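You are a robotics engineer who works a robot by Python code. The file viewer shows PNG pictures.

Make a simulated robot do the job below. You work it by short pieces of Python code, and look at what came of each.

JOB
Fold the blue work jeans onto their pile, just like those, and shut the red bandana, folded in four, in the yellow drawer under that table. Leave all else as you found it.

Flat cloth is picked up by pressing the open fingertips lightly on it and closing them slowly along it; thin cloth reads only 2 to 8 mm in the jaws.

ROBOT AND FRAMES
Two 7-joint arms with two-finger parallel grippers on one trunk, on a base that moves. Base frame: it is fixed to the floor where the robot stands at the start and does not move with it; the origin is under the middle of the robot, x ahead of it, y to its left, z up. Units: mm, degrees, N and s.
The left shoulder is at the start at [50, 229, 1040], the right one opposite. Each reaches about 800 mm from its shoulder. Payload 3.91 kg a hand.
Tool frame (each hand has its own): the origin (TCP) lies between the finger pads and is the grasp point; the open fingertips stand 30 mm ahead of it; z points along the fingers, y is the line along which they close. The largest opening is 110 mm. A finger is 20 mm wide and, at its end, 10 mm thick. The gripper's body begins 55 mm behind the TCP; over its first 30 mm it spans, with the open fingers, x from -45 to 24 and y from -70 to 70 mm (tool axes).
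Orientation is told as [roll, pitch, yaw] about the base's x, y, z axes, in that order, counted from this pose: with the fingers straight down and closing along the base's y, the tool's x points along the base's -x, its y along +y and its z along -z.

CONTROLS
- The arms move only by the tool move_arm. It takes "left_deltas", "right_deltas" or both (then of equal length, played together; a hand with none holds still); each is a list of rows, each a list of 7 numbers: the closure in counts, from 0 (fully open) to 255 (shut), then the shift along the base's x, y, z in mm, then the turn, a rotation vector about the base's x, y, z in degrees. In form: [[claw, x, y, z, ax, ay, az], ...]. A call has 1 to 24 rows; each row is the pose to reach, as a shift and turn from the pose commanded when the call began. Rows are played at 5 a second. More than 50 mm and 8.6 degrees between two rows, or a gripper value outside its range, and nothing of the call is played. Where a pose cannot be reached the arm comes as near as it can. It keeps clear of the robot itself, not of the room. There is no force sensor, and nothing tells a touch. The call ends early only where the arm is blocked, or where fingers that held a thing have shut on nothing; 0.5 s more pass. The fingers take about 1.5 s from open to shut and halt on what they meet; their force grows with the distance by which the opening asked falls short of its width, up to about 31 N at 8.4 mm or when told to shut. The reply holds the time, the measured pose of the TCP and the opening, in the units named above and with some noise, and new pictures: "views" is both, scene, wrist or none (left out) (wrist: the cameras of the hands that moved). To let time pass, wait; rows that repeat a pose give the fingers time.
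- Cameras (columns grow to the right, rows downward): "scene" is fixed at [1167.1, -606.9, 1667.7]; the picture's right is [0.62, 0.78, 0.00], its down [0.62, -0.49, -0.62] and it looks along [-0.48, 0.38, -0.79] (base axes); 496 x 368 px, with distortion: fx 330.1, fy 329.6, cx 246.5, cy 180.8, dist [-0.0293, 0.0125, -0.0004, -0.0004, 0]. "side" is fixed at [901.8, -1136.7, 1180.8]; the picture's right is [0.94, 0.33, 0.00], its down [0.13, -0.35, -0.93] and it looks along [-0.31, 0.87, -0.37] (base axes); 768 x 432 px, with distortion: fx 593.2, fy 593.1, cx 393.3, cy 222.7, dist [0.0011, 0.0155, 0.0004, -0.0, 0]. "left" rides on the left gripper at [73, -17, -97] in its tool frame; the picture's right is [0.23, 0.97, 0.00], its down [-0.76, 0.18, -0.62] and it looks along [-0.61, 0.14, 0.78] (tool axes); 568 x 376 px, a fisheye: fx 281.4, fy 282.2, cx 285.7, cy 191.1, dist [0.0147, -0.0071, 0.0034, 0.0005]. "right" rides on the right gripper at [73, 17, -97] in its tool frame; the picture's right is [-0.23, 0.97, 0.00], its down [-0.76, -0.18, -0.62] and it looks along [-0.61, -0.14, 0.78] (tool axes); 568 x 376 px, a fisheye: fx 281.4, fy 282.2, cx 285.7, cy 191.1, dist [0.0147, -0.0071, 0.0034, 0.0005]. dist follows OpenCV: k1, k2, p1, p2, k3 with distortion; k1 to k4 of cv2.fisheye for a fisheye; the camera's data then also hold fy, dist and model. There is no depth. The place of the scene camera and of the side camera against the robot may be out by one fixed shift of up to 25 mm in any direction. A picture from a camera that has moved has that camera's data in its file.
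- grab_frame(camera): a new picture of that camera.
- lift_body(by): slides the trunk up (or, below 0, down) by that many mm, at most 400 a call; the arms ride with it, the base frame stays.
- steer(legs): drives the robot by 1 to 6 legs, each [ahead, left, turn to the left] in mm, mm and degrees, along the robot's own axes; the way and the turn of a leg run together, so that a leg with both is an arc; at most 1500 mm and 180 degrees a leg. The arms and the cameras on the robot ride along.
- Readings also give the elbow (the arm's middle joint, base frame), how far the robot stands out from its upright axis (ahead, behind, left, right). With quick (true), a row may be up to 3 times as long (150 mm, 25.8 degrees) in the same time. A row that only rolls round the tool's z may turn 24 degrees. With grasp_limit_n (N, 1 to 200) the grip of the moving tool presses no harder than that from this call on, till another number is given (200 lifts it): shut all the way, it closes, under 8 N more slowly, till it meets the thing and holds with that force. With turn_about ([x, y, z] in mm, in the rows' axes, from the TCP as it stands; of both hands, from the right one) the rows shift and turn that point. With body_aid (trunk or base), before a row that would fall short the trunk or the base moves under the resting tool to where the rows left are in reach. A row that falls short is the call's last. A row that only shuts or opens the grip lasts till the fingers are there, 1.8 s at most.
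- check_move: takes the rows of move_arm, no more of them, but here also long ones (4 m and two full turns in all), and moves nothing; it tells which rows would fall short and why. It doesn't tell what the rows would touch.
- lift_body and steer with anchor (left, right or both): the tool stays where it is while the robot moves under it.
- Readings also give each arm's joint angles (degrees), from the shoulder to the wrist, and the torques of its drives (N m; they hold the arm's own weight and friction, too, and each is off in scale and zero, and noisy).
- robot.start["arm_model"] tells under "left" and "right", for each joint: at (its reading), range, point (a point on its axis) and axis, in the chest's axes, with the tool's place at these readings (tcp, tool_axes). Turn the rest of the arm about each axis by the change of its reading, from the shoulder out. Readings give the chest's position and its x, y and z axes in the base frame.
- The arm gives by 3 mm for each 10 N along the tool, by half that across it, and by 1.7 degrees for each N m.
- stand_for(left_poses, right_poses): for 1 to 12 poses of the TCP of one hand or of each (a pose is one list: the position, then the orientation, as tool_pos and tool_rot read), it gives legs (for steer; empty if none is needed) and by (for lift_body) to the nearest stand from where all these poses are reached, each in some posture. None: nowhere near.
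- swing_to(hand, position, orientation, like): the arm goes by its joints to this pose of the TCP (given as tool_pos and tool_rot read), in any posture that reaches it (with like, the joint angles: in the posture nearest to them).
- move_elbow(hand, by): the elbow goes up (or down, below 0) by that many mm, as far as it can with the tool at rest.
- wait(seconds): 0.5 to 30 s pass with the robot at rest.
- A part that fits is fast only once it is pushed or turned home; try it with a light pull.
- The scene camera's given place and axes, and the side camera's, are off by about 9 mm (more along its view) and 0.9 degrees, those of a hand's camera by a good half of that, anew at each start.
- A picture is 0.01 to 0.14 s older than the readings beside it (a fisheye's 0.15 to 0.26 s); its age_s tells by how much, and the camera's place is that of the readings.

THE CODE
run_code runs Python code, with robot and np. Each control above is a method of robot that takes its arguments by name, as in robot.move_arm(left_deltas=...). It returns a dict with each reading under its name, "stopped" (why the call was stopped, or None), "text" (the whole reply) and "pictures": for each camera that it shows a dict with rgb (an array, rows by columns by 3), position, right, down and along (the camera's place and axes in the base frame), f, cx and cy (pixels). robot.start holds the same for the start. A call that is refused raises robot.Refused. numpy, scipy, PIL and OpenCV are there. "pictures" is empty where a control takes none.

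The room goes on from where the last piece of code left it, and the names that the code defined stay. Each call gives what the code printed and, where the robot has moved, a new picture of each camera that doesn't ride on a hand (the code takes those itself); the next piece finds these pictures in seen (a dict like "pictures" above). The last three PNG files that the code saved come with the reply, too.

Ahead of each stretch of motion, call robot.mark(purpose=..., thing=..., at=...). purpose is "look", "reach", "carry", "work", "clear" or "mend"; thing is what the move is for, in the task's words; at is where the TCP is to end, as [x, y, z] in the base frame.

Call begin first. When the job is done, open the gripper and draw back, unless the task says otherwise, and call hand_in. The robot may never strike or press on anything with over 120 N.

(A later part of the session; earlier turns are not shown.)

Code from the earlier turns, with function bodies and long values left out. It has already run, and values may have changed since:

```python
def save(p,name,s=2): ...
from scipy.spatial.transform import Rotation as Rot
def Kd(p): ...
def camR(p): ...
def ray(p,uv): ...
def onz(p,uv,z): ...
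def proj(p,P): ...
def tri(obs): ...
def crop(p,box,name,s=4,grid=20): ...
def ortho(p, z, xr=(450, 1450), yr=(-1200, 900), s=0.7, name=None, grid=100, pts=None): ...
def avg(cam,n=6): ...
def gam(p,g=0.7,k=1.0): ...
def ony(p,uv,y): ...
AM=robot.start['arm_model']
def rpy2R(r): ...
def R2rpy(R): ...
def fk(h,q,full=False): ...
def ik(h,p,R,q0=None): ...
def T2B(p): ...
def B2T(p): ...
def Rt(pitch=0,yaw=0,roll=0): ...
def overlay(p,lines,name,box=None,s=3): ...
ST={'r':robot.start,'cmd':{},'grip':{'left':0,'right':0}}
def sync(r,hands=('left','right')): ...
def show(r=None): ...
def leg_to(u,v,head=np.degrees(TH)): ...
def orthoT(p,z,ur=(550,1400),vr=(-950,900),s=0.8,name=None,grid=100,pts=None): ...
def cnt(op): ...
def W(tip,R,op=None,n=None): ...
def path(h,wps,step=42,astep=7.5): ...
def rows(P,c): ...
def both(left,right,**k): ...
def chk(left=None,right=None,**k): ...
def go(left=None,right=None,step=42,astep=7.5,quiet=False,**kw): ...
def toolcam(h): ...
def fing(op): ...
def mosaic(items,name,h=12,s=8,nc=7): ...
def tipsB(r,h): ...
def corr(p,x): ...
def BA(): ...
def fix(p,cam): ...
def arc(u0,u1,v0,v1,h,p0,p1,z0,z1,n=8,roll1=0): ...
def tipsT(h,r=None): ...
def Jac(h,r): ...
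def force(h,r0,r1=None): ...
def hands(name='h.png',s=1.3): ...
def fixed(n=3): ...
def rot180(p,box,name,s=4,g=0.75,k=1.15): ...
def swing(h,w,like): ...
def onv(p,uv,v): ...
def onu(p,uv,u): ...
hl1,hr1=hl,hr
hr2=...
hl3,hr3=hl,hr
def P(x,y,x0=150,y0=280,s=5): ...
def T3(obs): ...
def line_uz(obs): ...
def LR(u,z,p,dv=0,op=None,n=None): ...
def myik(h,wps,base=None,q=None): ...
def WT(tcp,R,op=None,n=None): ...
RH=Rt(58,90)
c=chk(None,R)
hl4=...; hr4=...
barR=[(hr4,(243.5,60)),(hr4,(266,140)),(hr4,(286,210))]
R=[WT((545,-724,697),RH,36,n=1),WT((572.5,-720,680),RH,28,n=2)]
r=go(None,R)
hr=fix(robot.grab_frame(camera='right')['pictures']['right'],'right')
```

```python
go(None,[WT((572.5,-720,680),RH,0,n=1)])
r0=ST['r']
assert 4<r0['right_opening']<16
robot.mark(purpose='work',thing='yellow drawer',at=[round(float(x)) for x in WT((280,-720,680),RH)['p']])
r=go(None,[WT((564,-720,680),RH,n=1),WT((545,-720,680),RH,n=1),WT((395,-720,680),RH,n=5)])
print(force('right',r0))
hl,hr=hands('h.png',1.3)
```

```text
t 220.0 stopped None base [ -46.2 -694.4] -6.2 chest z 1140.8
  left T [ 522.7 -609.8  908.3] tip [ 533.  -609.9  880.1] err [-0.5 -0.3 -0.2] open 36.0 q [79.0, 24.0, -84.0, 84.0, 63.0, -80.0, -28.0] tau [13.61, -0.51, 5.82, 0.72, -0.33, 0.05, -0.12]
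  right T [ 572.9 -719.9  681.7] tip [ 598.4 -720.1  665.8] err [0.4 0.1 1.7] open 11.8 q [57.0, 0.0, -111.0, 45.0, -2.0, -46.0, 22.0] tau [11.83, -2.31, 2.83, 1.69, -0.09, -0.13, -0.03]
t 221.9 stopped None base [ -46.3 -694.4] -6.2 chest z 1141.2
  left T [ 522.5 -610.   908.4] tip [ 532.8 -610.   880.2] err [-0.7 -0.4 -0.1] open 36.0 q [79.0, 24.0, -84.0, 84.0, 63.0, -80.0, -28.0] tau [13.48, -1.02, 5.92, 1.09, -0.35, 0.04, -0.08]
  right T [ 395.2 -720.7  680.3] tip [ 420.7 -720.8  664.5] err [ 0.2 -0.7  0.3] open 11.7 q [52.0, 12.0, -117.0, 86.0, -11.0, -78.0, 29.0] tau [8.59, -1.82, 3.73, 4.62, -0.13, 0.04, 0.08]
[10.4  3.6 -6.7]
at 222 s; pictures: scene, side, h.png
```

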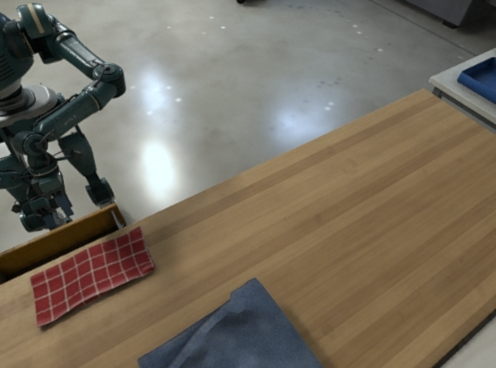

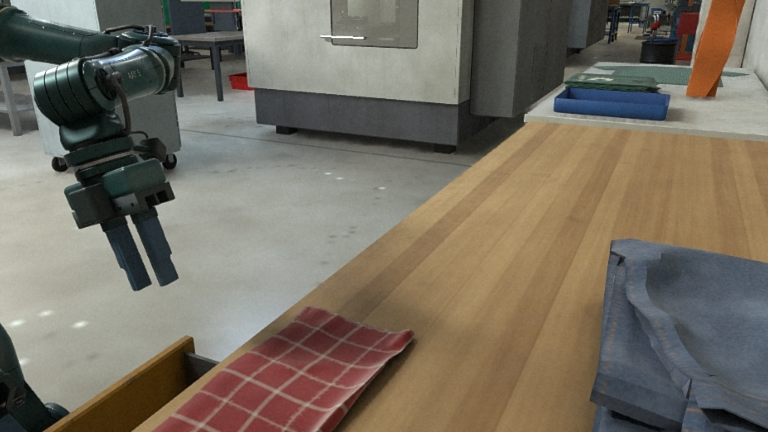

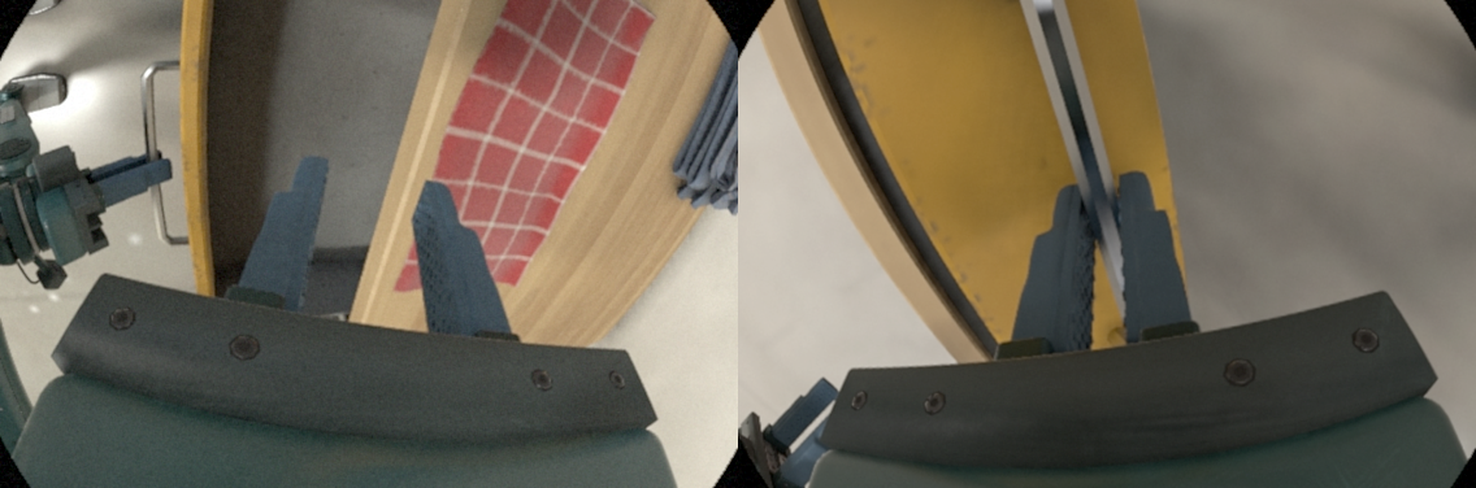

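```python
bar=np.array([581.3,-720,675.3])
def HB(T,p,op=None,n=None):
    R=Rt(p,90); return WT(bar-[T,0,0]-10*R[:,2],R,op,n)
print(B2T(HB(177.5,58)['p']))
r0=ST['r']
r=go(None,[HB(245,54,n=4)])
print(force('right',r0))
hl,hr=hands('h.png',1.3)
```

```text
[ 395.31951904 -720.          680.59919264]
t 223.1 stopped None base [ -46.3 -694.4] -6.2 chest z 1141.6
  left T [ 522.7 -610.   908.7] tip [ 533.  -610.1  880.5] err [-0.6 -0.5  0.2] open 36.0 q [79.0, 24.0, -84.0, 84.0, 63.0, -80.0, -28.0] tau [13.04, -0.57, 5.64, 0.71, -0.38, 0.13, -0.11]
  right T [ 328.5 -721.   681.1] tip [ 352.9 -721.2  663.6] err [ 0.3 -1.  -0.1] open 11.8 q [49.0, 14.0, -119.0, 96.0, -11.0, -87.0, 29.0] tau [7.6, -3.57, 3.87, 6.04, -0.32, 0.24, -0.05]
[ 3.1 -1.9 -1.9]
at 223 s; pictures: scene, side, h.png
```

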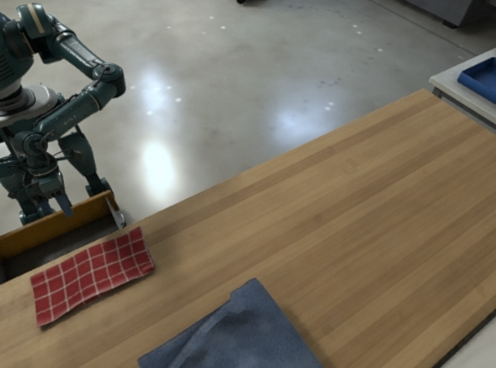

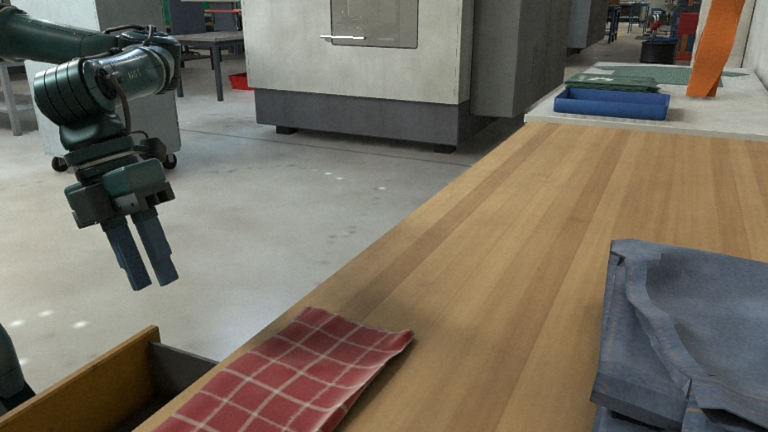

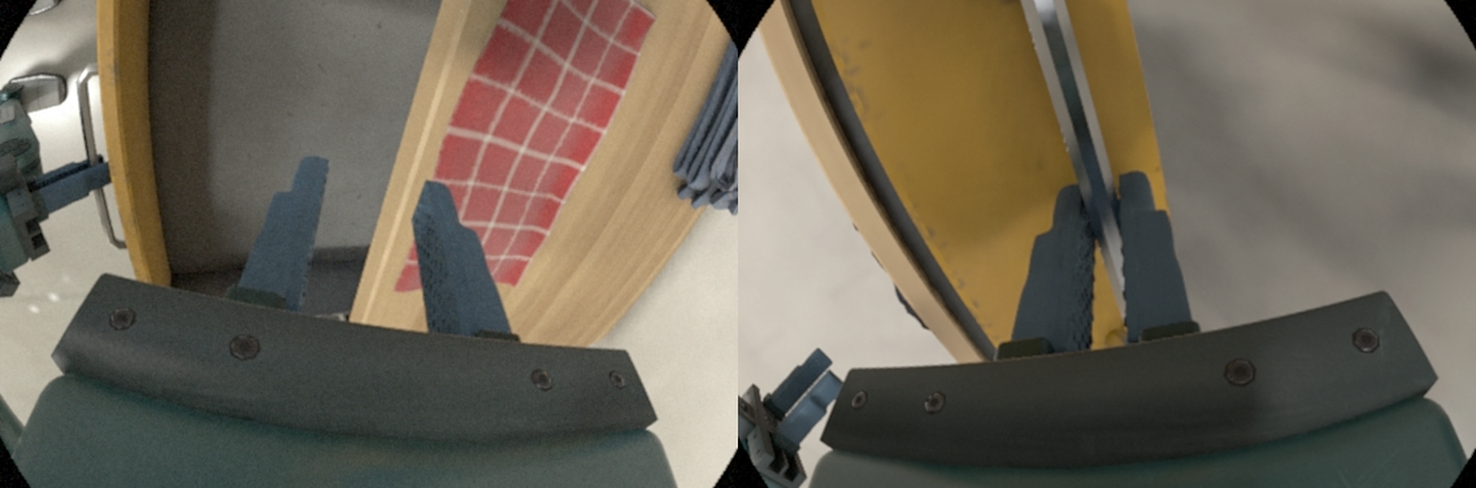

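```python
sc,sd=fixed(6)
crop(gam(sd),(60,300,260,432),'a.png',6)
crop(gam(sc),(0,170,160,300),'b.png',7)
hl5=fix(avg('left',6),'left')
crop(gam(hl5),(50,0,370,260),'c.png',4)
```

```text
at 223 s; pictures: a.png, b.png, c.png
```

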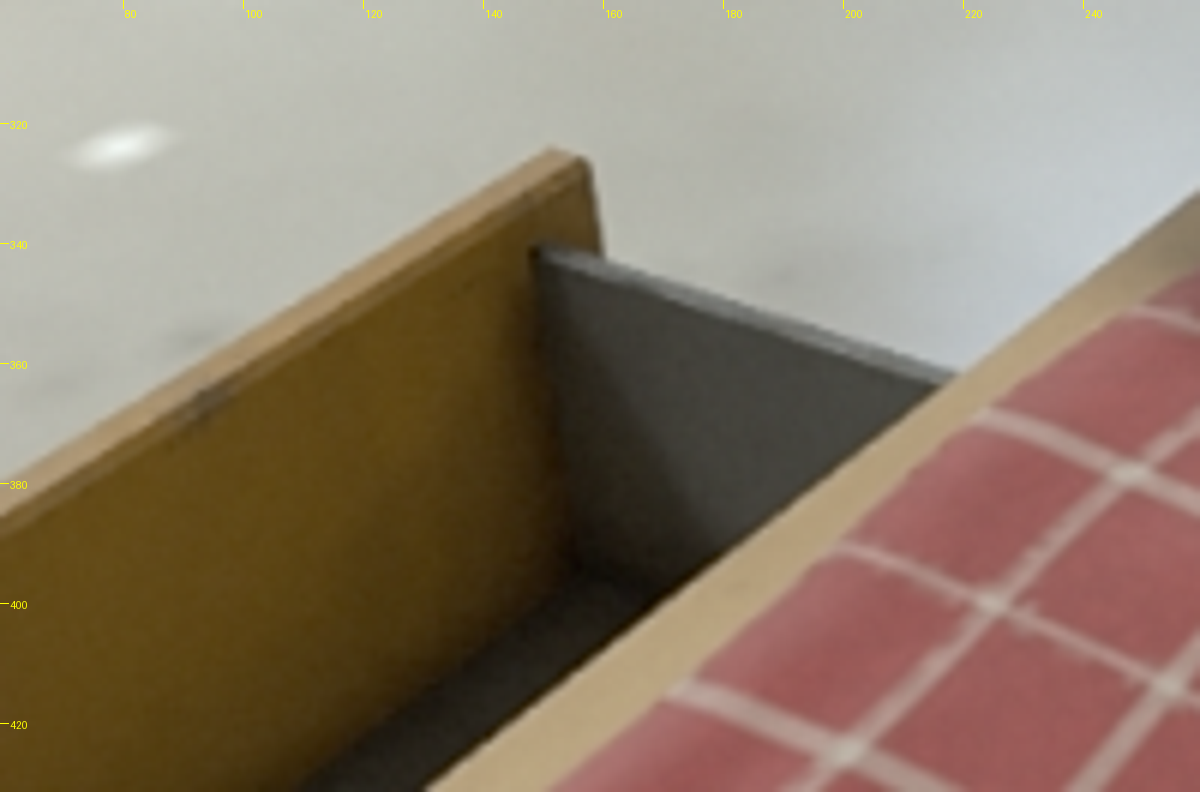

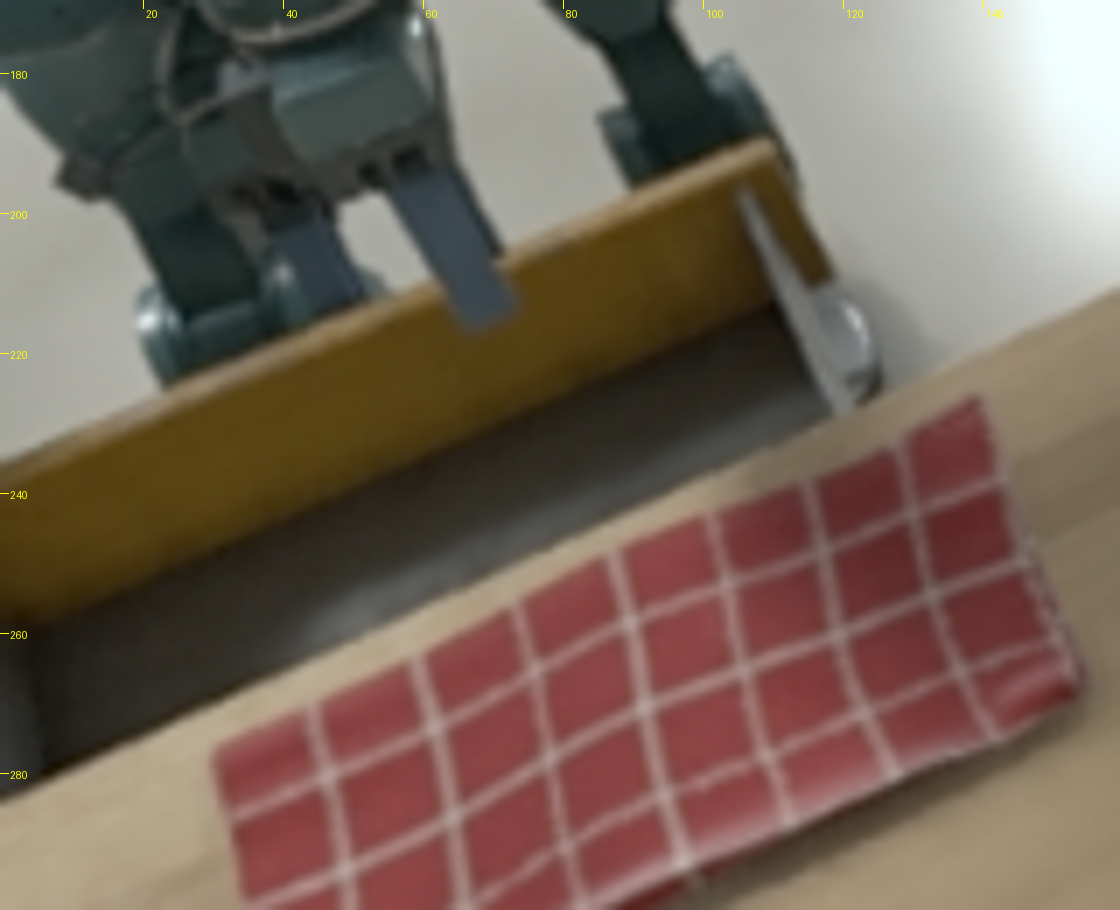

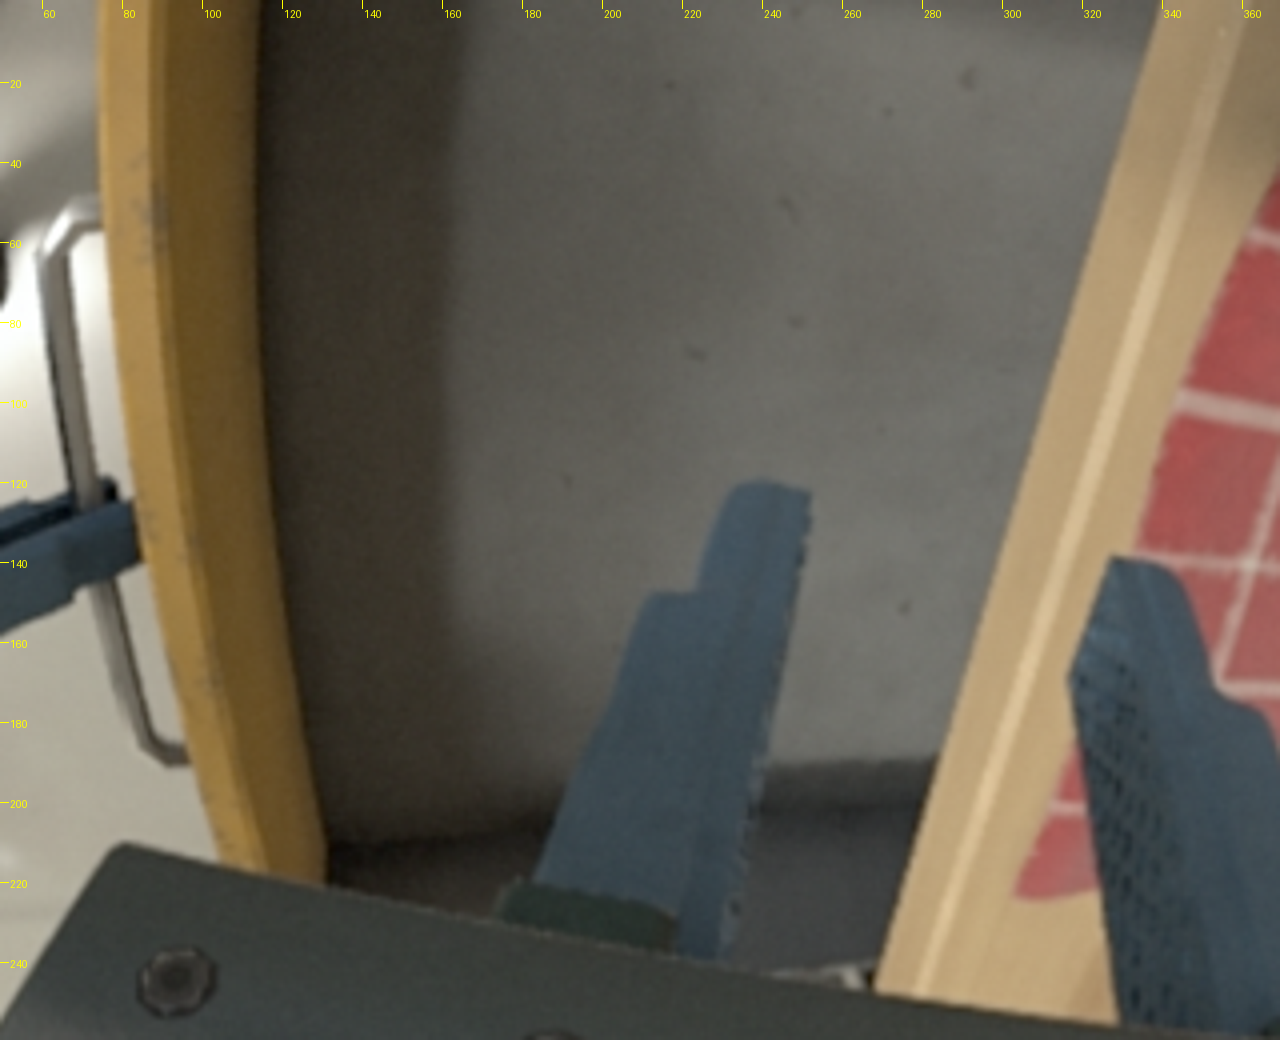

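```python
print('front top-left inner',T3([(sd,(157.5,326)),(sc,(109.7,190.5))]))
print('side wall top',T3([(sd,(148.5,341.5)),(sc,(105,197))]))
print('floor left corner',T3([(sd,(155,394)),(sc,(110,212.5))]))
print('floor right corner',T3([(hl5,(131,211)),(sc,(3,259))]))
print('floor/front line',line_uz([(hl5,(114,80)),(hl5,(121,160)),(sc,(60,234)),(sc,(20,252)),(sd,(125,420))]))
print('front top inner line',line_uz([(hl5,(91,80)),(sc,(85,200.5)),(sc,(10,233.5)),(sd,(100,364))]))
print('visible floor end',B2T(onz(hl5,np.array([310.,100]),620)))
```

```text
front top-left inner (array([ 384.3, -496.1,  731.8]), [2.1, 2.1])
side wall top (array([ 391.6, -520.3,  720.1]), [0.4, 0.4])
floor left corner (array([ 399.2, -530.6,  637.7]), [0.0, 0.0])
floor right corner (array([ 400.5, -897.7,  633.6]), [5.6, 5.6])
floor/front line (array([402.4, 639.1]), array([ 0.7,  0.5, -2.9, -1.3,  3.2]))
front top inner line (array([400., 744.]), array([ 2.6, -6.5, -1.2,  5.4]))
visible floor end [ 689.81175755 -687.41859651  620.        ]
at 223 s; pictures: none, as the robot has not moved
```

```python
R=[HB(315,46,n=5)]
c=chk(None,R)
r0=ST['r']
if 'short' not in c['text']:
    r=go(None,R)
    print(force('right',r0))
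    hl,hr=hands('h.png',1.3)
```

```text
5 rows: every row is in reach
t 224.4 stopped None base [ -45.9 -694.3] -6.2 chest z 1141.6
  left T [ 523.8 -609.7  907.4] tip [ 534.1 -609.8  879.2] err [ 0.6 -0.1 -1.1] open 36.0 q [79.0, 24.0, -84.0, 84.0, 63.0, -80.0, -28.0] tau [13.84, -0.63, 6.0, 0.91, -0.3, 0.08, -0.12]
  right T [ 268.3 -721.2  682.1] tip [ 290.3 -721.3  661.7] err [ 9.2 -1.2 -0.1] open 11.8 q [46.0, 15.0, -119.0, 104.0, -8.0, -92.0, 28.0] tau [-1.15, -4.58, -0.7, 9.91, 1.93, 1.12, 0.09]
[17.6  2.2  1.4]
at 224 s; pictures: scene, side, h.png
```

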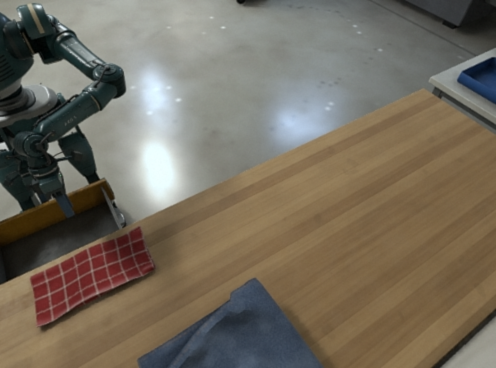

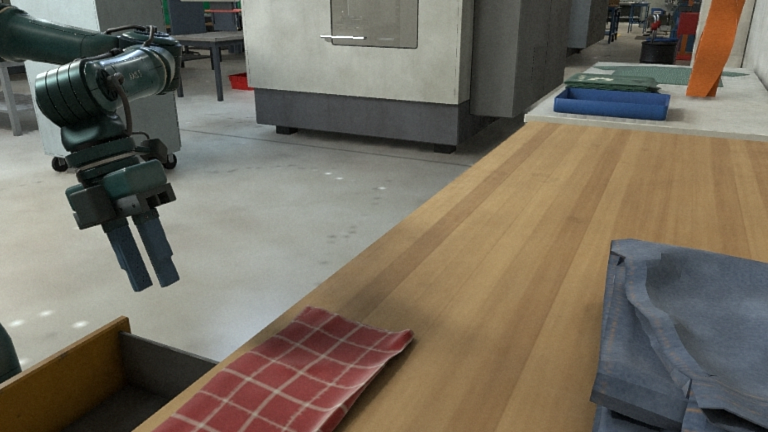

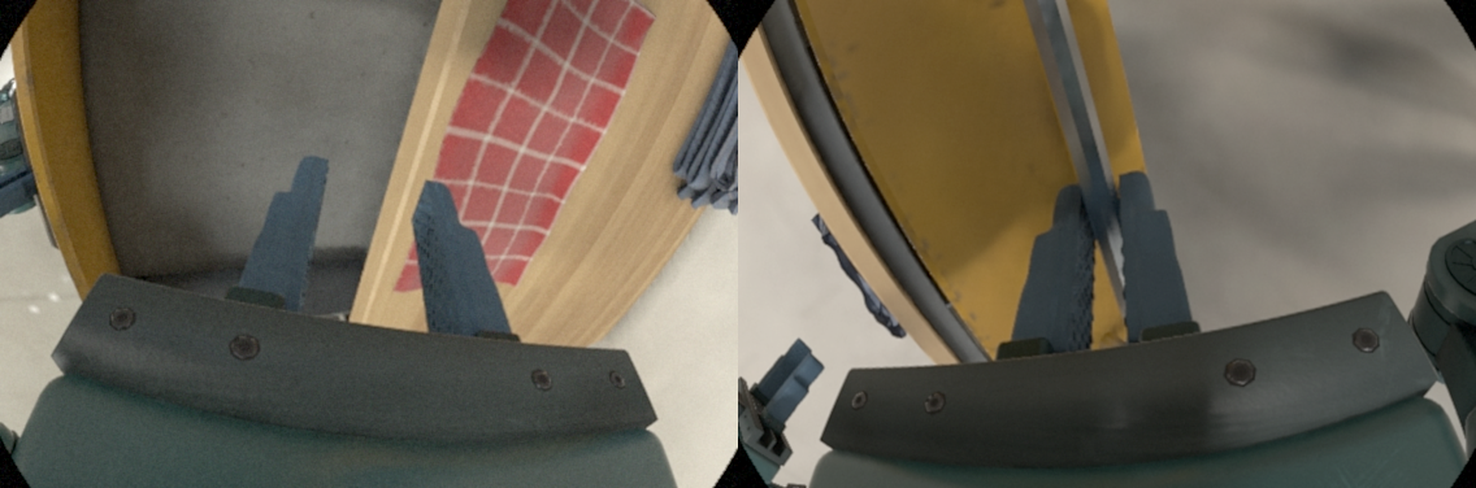

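```python
T=303
Rw=Rt(46,90)
b=bar-[T,0,0]
RF=Rt(16,-180);RN=Rt(28,0)
du=100-(-46)
R=[HB(T,46,n=1),HB(T,46,30,n=1),WT(b-38*Rw[:,2],Rw,30,n=1),W((275,-715,765),Rt(36,85),34,n=2),W((370,-680,850),Rt(30,50),44,n=5),W((640-du,-632,868),RN,44,n=7)]
L=[W((533,-610,880),Rt(20,-90),36,n=3),W((570,-605,885),Rt(18,-130),44,n=7),W((758-du,-638,866),RF,44,n=7)]
c=chk(L,R)
myik('right',R);myik('left',L);
```

```text
17 rows: every row is in reach
right [ 271. -720.  682.] err 0.0 [46.0, 15.0, -118.0, 105.0, -7.0, -91.0, 27.0]
right [ 271. -720.  682.] err 0.0 [46.0, 15.0, -118.0, 105.0, -7.0, -91.0, 27.0]
right [ 251. -720.  702.] err 0.0 [46.0, 15.0, -119.0, 110.0, -7.0, -96.0, 27.0]
right [ 257. -715.  789.] err 0.0 [52.0, 18.0, -105.0, 125.0, 11.0, -103.0, 22.0]
right [ 355. -680.  876.] err 0.0 [54.0, 13.0, -77.0, 114.0, 27.0, -106.0, 34.0]
right [ 480. -632.  894.] err 0.0 [57.0, -1.0, -64.0, 82.0, 26.0, -96.0, 64.0]
left [ 523. -610.  908.] err 0.0 [79.0, 23.0, -85.0, 85.0, 63.0, -81.0, -28.0]
left [ 561. -605.  914.] err 0.0 [83.0, 19.0, -87.0, 72.0, 69.0, -78.0, -76.0]
left [ 604. -638.  895.] err 0.0 [84.0, 5.0, -92.0, 47.0, 77.0, -72.0, -136.0]
at 224 s; pictures: scene, side
```

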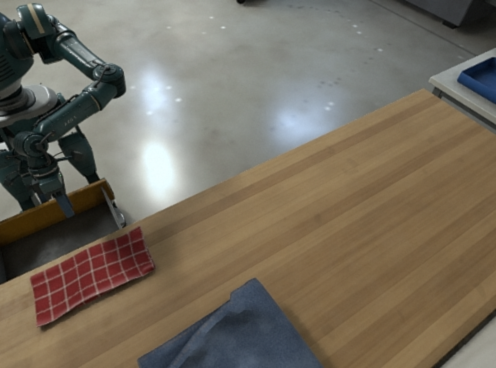

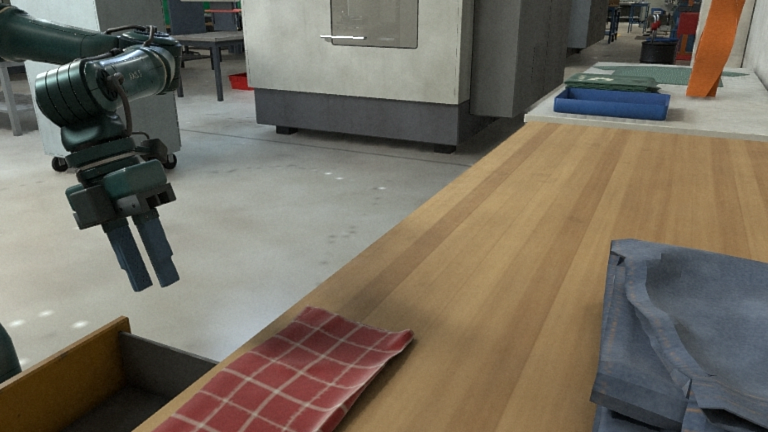

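```python
du=110-(-46)
R=[HB(T,46,n=1),HB(T,46,30,n=1),WT(b-38*Rw[:,2],Rw,30,n=1),W((275,-715,765),Rt(36,85),34,n=2),W((370,-680,850),Rt(30,50),44,n=5),W((640-du,-630,858),RN,44,n=7)]
L=[W((533,-610,880),Rt(20,-90),36,n=3),W((570,-605,880),Rt(18,-130),44,n=7),W((758-du,-638,856),RF,44,n=7)]
c=chk(L,R)
if 'short' not in c['text']:
    robot.mark(purpose='clear',thing='yellow drawer',at=[round(float(x)) for x in R[3]['p']])
    r=go(L,R)
    if not r['stopped']:
        robot.mark(purpose='reach',thing='red bandana',at=[round(float(x)) for x in W((646,-617,806),RN)['p']])
        r=robot.steer(legs=[leg_to(110,-680)]);sync(r);show()
    hl,hr=hands('h.png',1.3)
```

```text
17 rows: every row is in reach
t 228.2 stopped None base [ -46.2 -694.4] -6.2 chest z 1139.9
  left T [ 593.1 -638.1  884.9] tip [ 601.3 -638.1  856. ] err [-0.6 -0.1  0.1] open 45.0 q [83.0, 7.0, -92.0, 50.0, 75.0, -72.0, -134.0] tau [16.0, -0.58, 4.56, 0.52, -0.33, 0.22, -0.08]
  right T [ 469.  -629.8  884.4] tip [ 482.9 -629.9  857.8] err [-0.9  0.2 -0.1] open 44.2 q [53.0, -3.0, -60.0, 83.0, 21.0, -98.0, 61.0] tau [12.81, -3.43, 4.25, 5.44, -0.45, 0.25, -0.01]
t 233.5 stopped None base [ 112.  -679.4] -6.3 chest z 1140.0
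  left T [ 749.5 -624.   885. ] tip [ 757.8 -624.   856.1] err [0. 0. 0.] open 45.0 q [83.0, 7.0, -92.0, 51.0, 75.0, -72.0, -134.0] tau [15.69, -1.03, 4.41, 0.26, -0.21, 0.1, -0.07]
  right T [ 625.3 -615.9  884.4] tip [ 639.2 -616.   857.9] err [0. 0. 0.] open 44.2 q [53.0, -3.0, -60.0, 83.0, 21.0, -98.0, 61.0] tau [12.93, -4.1, 4.11, 5.41, -0.32, 0.24, 0.07]
at 233 s; pictures: scene, side, h.png
```

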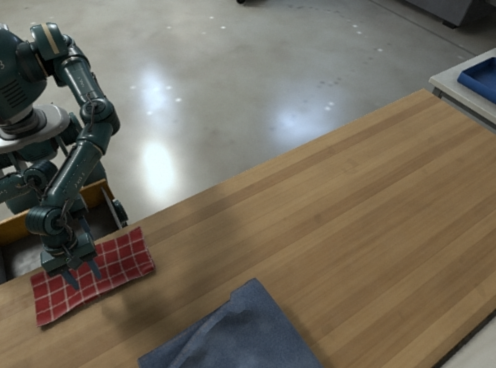

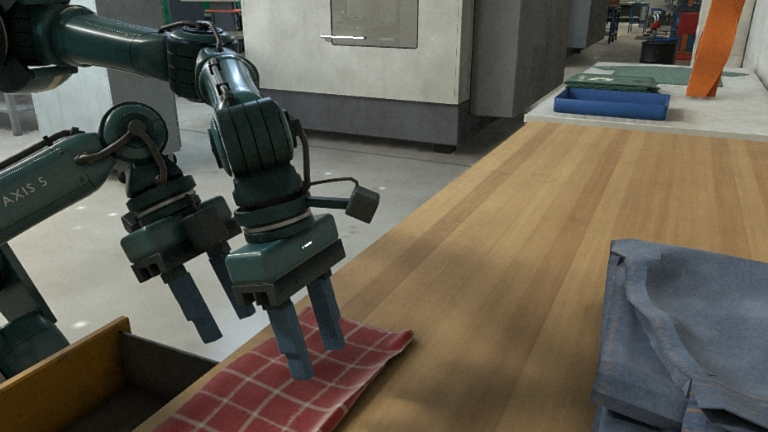

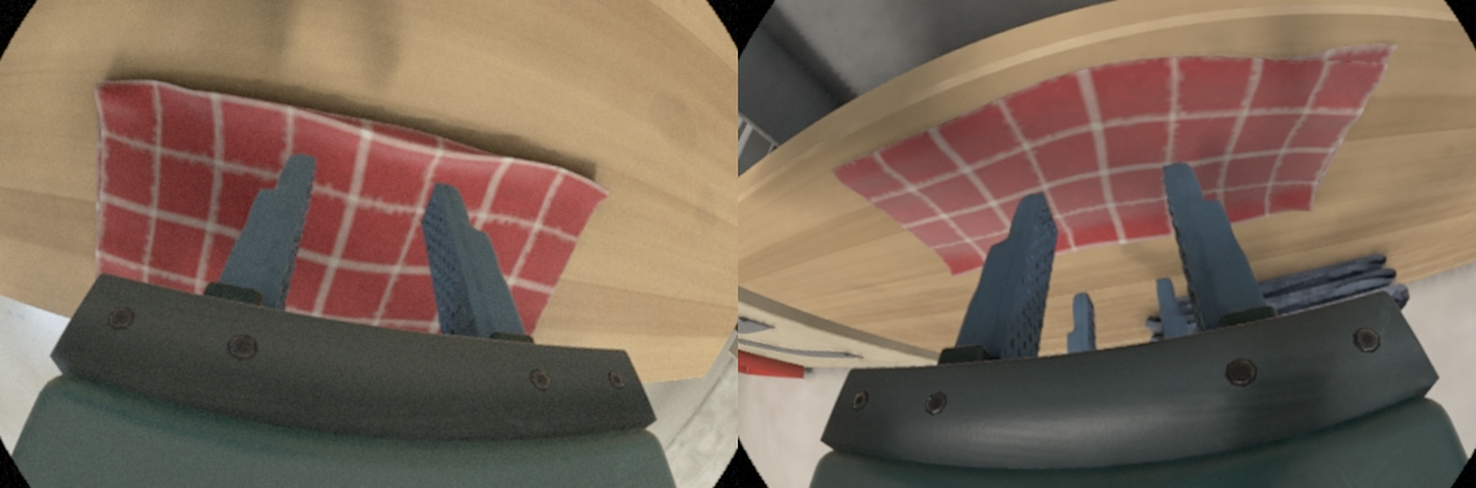

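```python
for uv in [(282,101),(273,149),(262,198),(250,238)]: print('L',B2T(onz(hl,np.array(uv,float),802)).round(1))
for uv in [(266,54),(275,97),(285,134),(291,163),(296,185)]: print('R',B2T(onz(hr,np.array(uv,float),805)).round(1))
print(B2T(ST['r']['right_elbow']),B2T(ST['r']['left_elbow']))
def elbow(h,q):
    m=AM[h];pts=np.array(m['point'],float);ax=np.array(m['axis'],float);p=pts[3].copy()
    for i in (2,1,0): p=Rot.from_rotvec(ax[i]*np.radians(q[i]-m['at'][i])).apply(p-pts[i])+pts[i]
    r=ST['r'];return B2T(np.array(r['chest axes']).T@p+np.array(r['chest position'])).round()
print(elbow('right',ST['r']['right_joint angles']))
TL=np.array([762,-625,799.]);TR=np.array([646,-617,807.]);C0=np.array([704,-621,803.])
def rig(c,psi,pit=0,op=None,n=None):
    Q=Rot.from_euler('y',-pit,degrees=True).as_matrix()@Rot.from_euler('z',psi,degrees=True).as_matrix()
    Qz=Rot.from_euler('z',psi,degrees=True).as_matrix()
    return W(np.array(c)+Qz@(TL-C0),Q@RF,op,n),W(np.array(c)+Qz@(TR-C0),Q@RN,op,n)
seq=[rig(C0,0),rig((700,-621,968),0),rig((640,-640,972),30),rig((585,-665,965),65),rig((565,-680,930),93),rig((575,-680,800),93,4),rig((560,-680,772),93,6),rig((435,-680,650),93,14)]
for i,h in enumerate(('left','right')):
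    q=None
    for s in seq:
        q=myik(h,[s[i]],q=q);print('      elbow',elbow(h,q))
c=chk([s[0] for s in seq],[s[1] for s in seq])
```

```text
L [ 776.1 -621.9  802. ]
L [ 741.4 -622.8  802. ]
L [ 702.1 -622.2  802. ]
L [ 664.6 -618.9  802. ]
R [ 616.4 -615.5  805. ]
R [ 652.2 -618.8  805. ]
R [ 694.5 -621.   805. ]
R [ 739.7 -624.8  805. ]
R [ 786.8 -628.2  805. ]
[ 415.12014265 -874.97994672  963.1       ] [ 469.12301553 -432.40212337 1102.        ]
[ 415. -875.  963.]
left [ 754. -625.  828.] err 0.0 [78.0, 3.0, -93.0, 43.0, 73.0, -66.0, -136.0]
      elbow [ 464. -451. 1073.]
left [ 750. -625.  993.] err 0.0 [91.0, 7.0, -85.0, 52.0, 77.0, -84.0, -135.0]
      elbow [ 471. -429. 1149.]
left [ 685. -619.  997.] err 0.0 [92.0, 13.0, -85.0, 72.0, 74.0, -95.0, -93.0]
      elbow [ 467. -400. 1152.]
left [ 610. -622.  990.] err 0.0 [90.0, 14.0, -85.0, 84.0, 78.0, -107.0, -47.0]
      elbow [ 467. -395. 1144.]
left [ 566. -630.  955.] err 0.0 [85.0, 13.0, -84.0, 87.0, 81.0, -110.0, -14.0]
      elbow [ 467. -401. 1116.]
left [ 574. -630.  825.] err 0.0 [74.0, 12.0, -94.0, 83.0, 68.0, -96.0, -14.0]
      elbow [ 457. -406. 1057.]
left [ 558. -630.  797.] err 0.0 [72.0, 12.0, -96.0, 86.0, 64.0, -93.0, -10.0]
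      elbow [ 452. -403. 1042.]
left [ 429. -630.  674.] err 0.0 [55.0, 12.0, -110.0, 97.0, 40.0, -89.0, 14.0]
      elbow [ 409. -402.  959.]
right [ 632. -617.  833.] err 0.0 [50.0, -2.0, -63.0, 78.0, 18.0, -90.0, 62.0]
      elbow [ 404. -878.  947.]
right [ 628. -617.  998.] err 0.0 [64.0, -6.0, -53.0, 85.0, 27.0, -110.0, 59.0]
      elbow [ 443. -859. 1017.]
right [ 576. -673. 1002.] err 0.0 [58.0, 10.0, -49.0, 109.0, 42.0, -108.0, 37.0]
      elbow [ 430. -945.  987.]
right [ 551. -729.  995.] err 0.0 [52.0, 22.0, -39.0, 114.0, 64.0, -103.0, 0.0]
      elbow [  401. -1013.   972.]
right [ 565. -752.  960.] err 0.0 [50.0, 25.0, -38.0, 102.0, 75.0, -102.0, -35.0]
      elbow [  393. -1026.   969.]
right [ 573. -752.  830.] err 0.0 [37.0, 26.0, -43.0, 97.0, 63.0, -86.0, -48.0]
      elbow [  346. -1032.   923.]
right [ 557. -752.  802.] err 0.0 [33.0, 28.0, -44.0, 100.0, 59.0, -81.0, -49.0]
      elbow [  326. -1039.   911.]
right [ 428. -752.  680.] err 0.0 [6.0, 35.0, -50.0, 110.0, 36.0, -57.0, -47.0]
      elbow [  204. -1073.   880.]
29 rows: every row is in reach
at 233 s; pictures: scene, side
```

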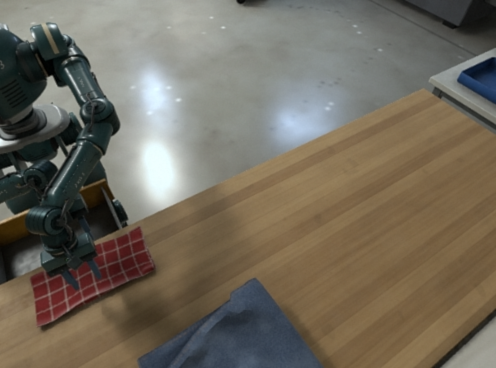

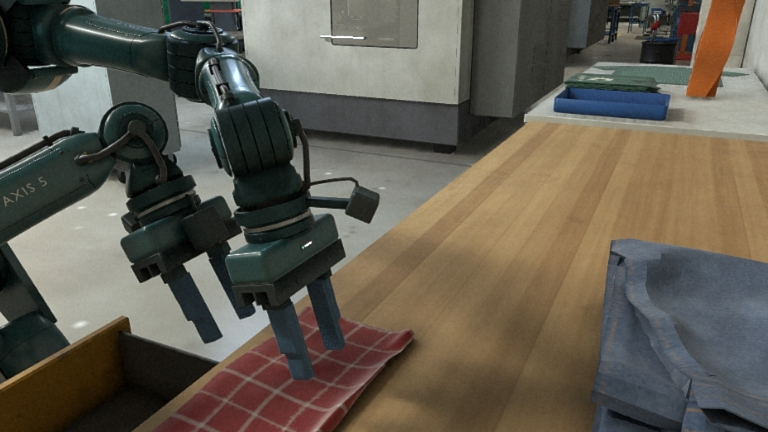

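```python
r0=ST['r']
go([W((761,-623,815),RF,46,n=2),W((762,-623,797.5),RF,46,n=2)],[W((644,-618,821),RN,46,n=2),W((645,-618,804),RN,46,n=2)])
print(force('left',r0),force('right',r0))
hl,hr=hands('h.png',1.3)
sc,sd=fixed(4)
crop(gam(sd),(120,280,460,432),'c.png',4.2)
```

```text
t 234.8 stopped None base [ 112.  -679.4] -6.3 chest z 1139.9
  left T [ 753.8 -622.7  829.9] tip [ 762.1 -622.5  801.1] err [0.1 0.3 3.6] open 45.1 q [77.0, 4.0, -92.0, 43.0, 72.0, -67.0, -137.0] tau [12.45, -1.59, 2.49, 0.22, -0.01, 0.09, -0.09]
  right T [ 630.4 -618.3  832.5] tip [ 644.7 -618.3  806.1] err [-0.5 -0.3  2. ] open 44.2 q [49.0, -2.0, -63.0, 78.0, 18.0, -90.0, 61.0] tau [10.75, -3.11, 3.05, 4.68, -0.07, 0.0, 0.02]
[-1.   1.1  6.5] [1.5 0.9 3.6]
at 235 s; pictures: scene, side, h.png, c.png
```

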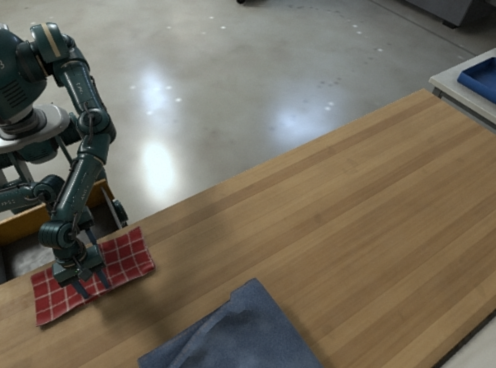

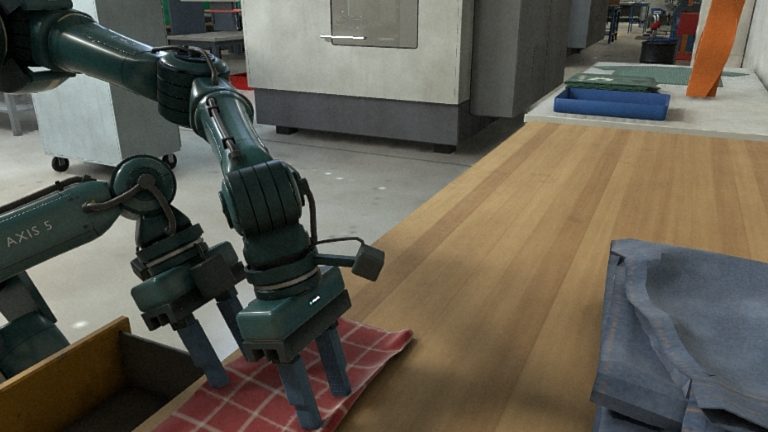

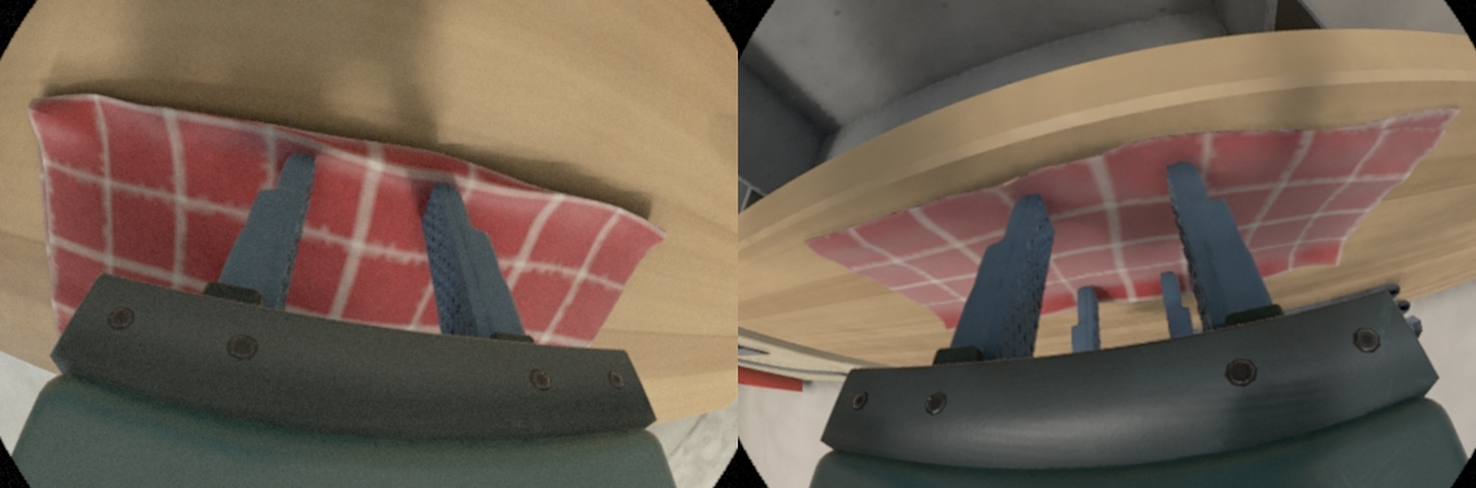

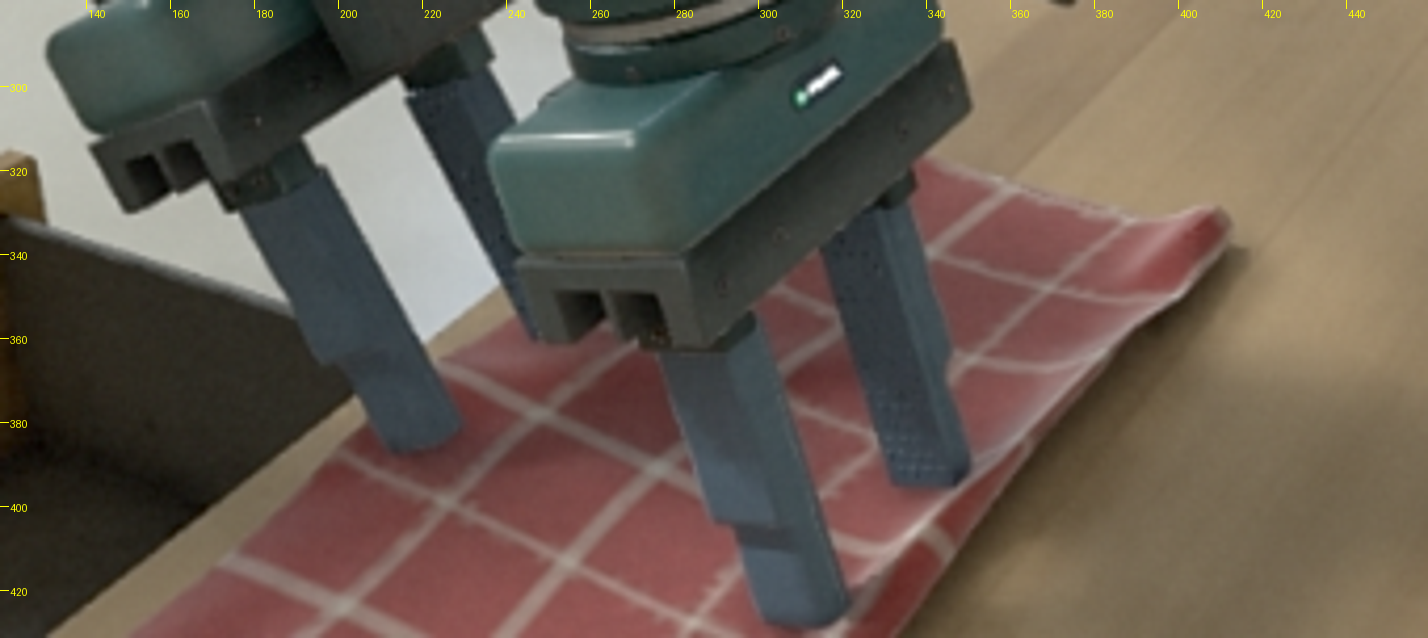

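```python
go([W((762,-623,796.3),RF,46,n=1),W((762,-623,796.8),RF,0,n=8),W((762,-623,796.8),RF,0,n=1)],[W((645,-618,801.3),RN,46,n=1),W((645,-618,801.8),RN,0,n=8),W((645,-618,801.8),RN,0,n=1)])
hl,hr=hands('h.png',1.3)
sc,sd=fixed(4)
crop(gam(sd),(120,280,460,432),'c.png',4.2)
crop(gam(hr),(150,60,420,260),'b.png',4.5)
```

```text
t 243.3 stopped None base [ 112.  -679.4] -6.3 chest z 1139.8
  left T [ 753.6 -623.   829.8] tip [ 762.1 -622.9  801. ] err [-0.1  0.   4.2] open 7.2 q [77.0, 4.0, -92.0, 43.0, 72.0, -67.0, -137.0] tau [11.29, -1.72, 2.42, 0.58, 0.13, 0.21, -0.08]
  right T [ 630.6 -618.   832.3] tip [ 645.  -617.8  806. ] err [-0.3  0.   4. ] open 2.8 q [49.0, -2.0, -63.0, 79.0, 17.0, -90.0, 62.0] tau [9.47, -3.24, 2.74, 3.9, 0.42, -0.24, -0.01]
at 243 s; pictures: scene, side, h.png, c.png, b.png
```

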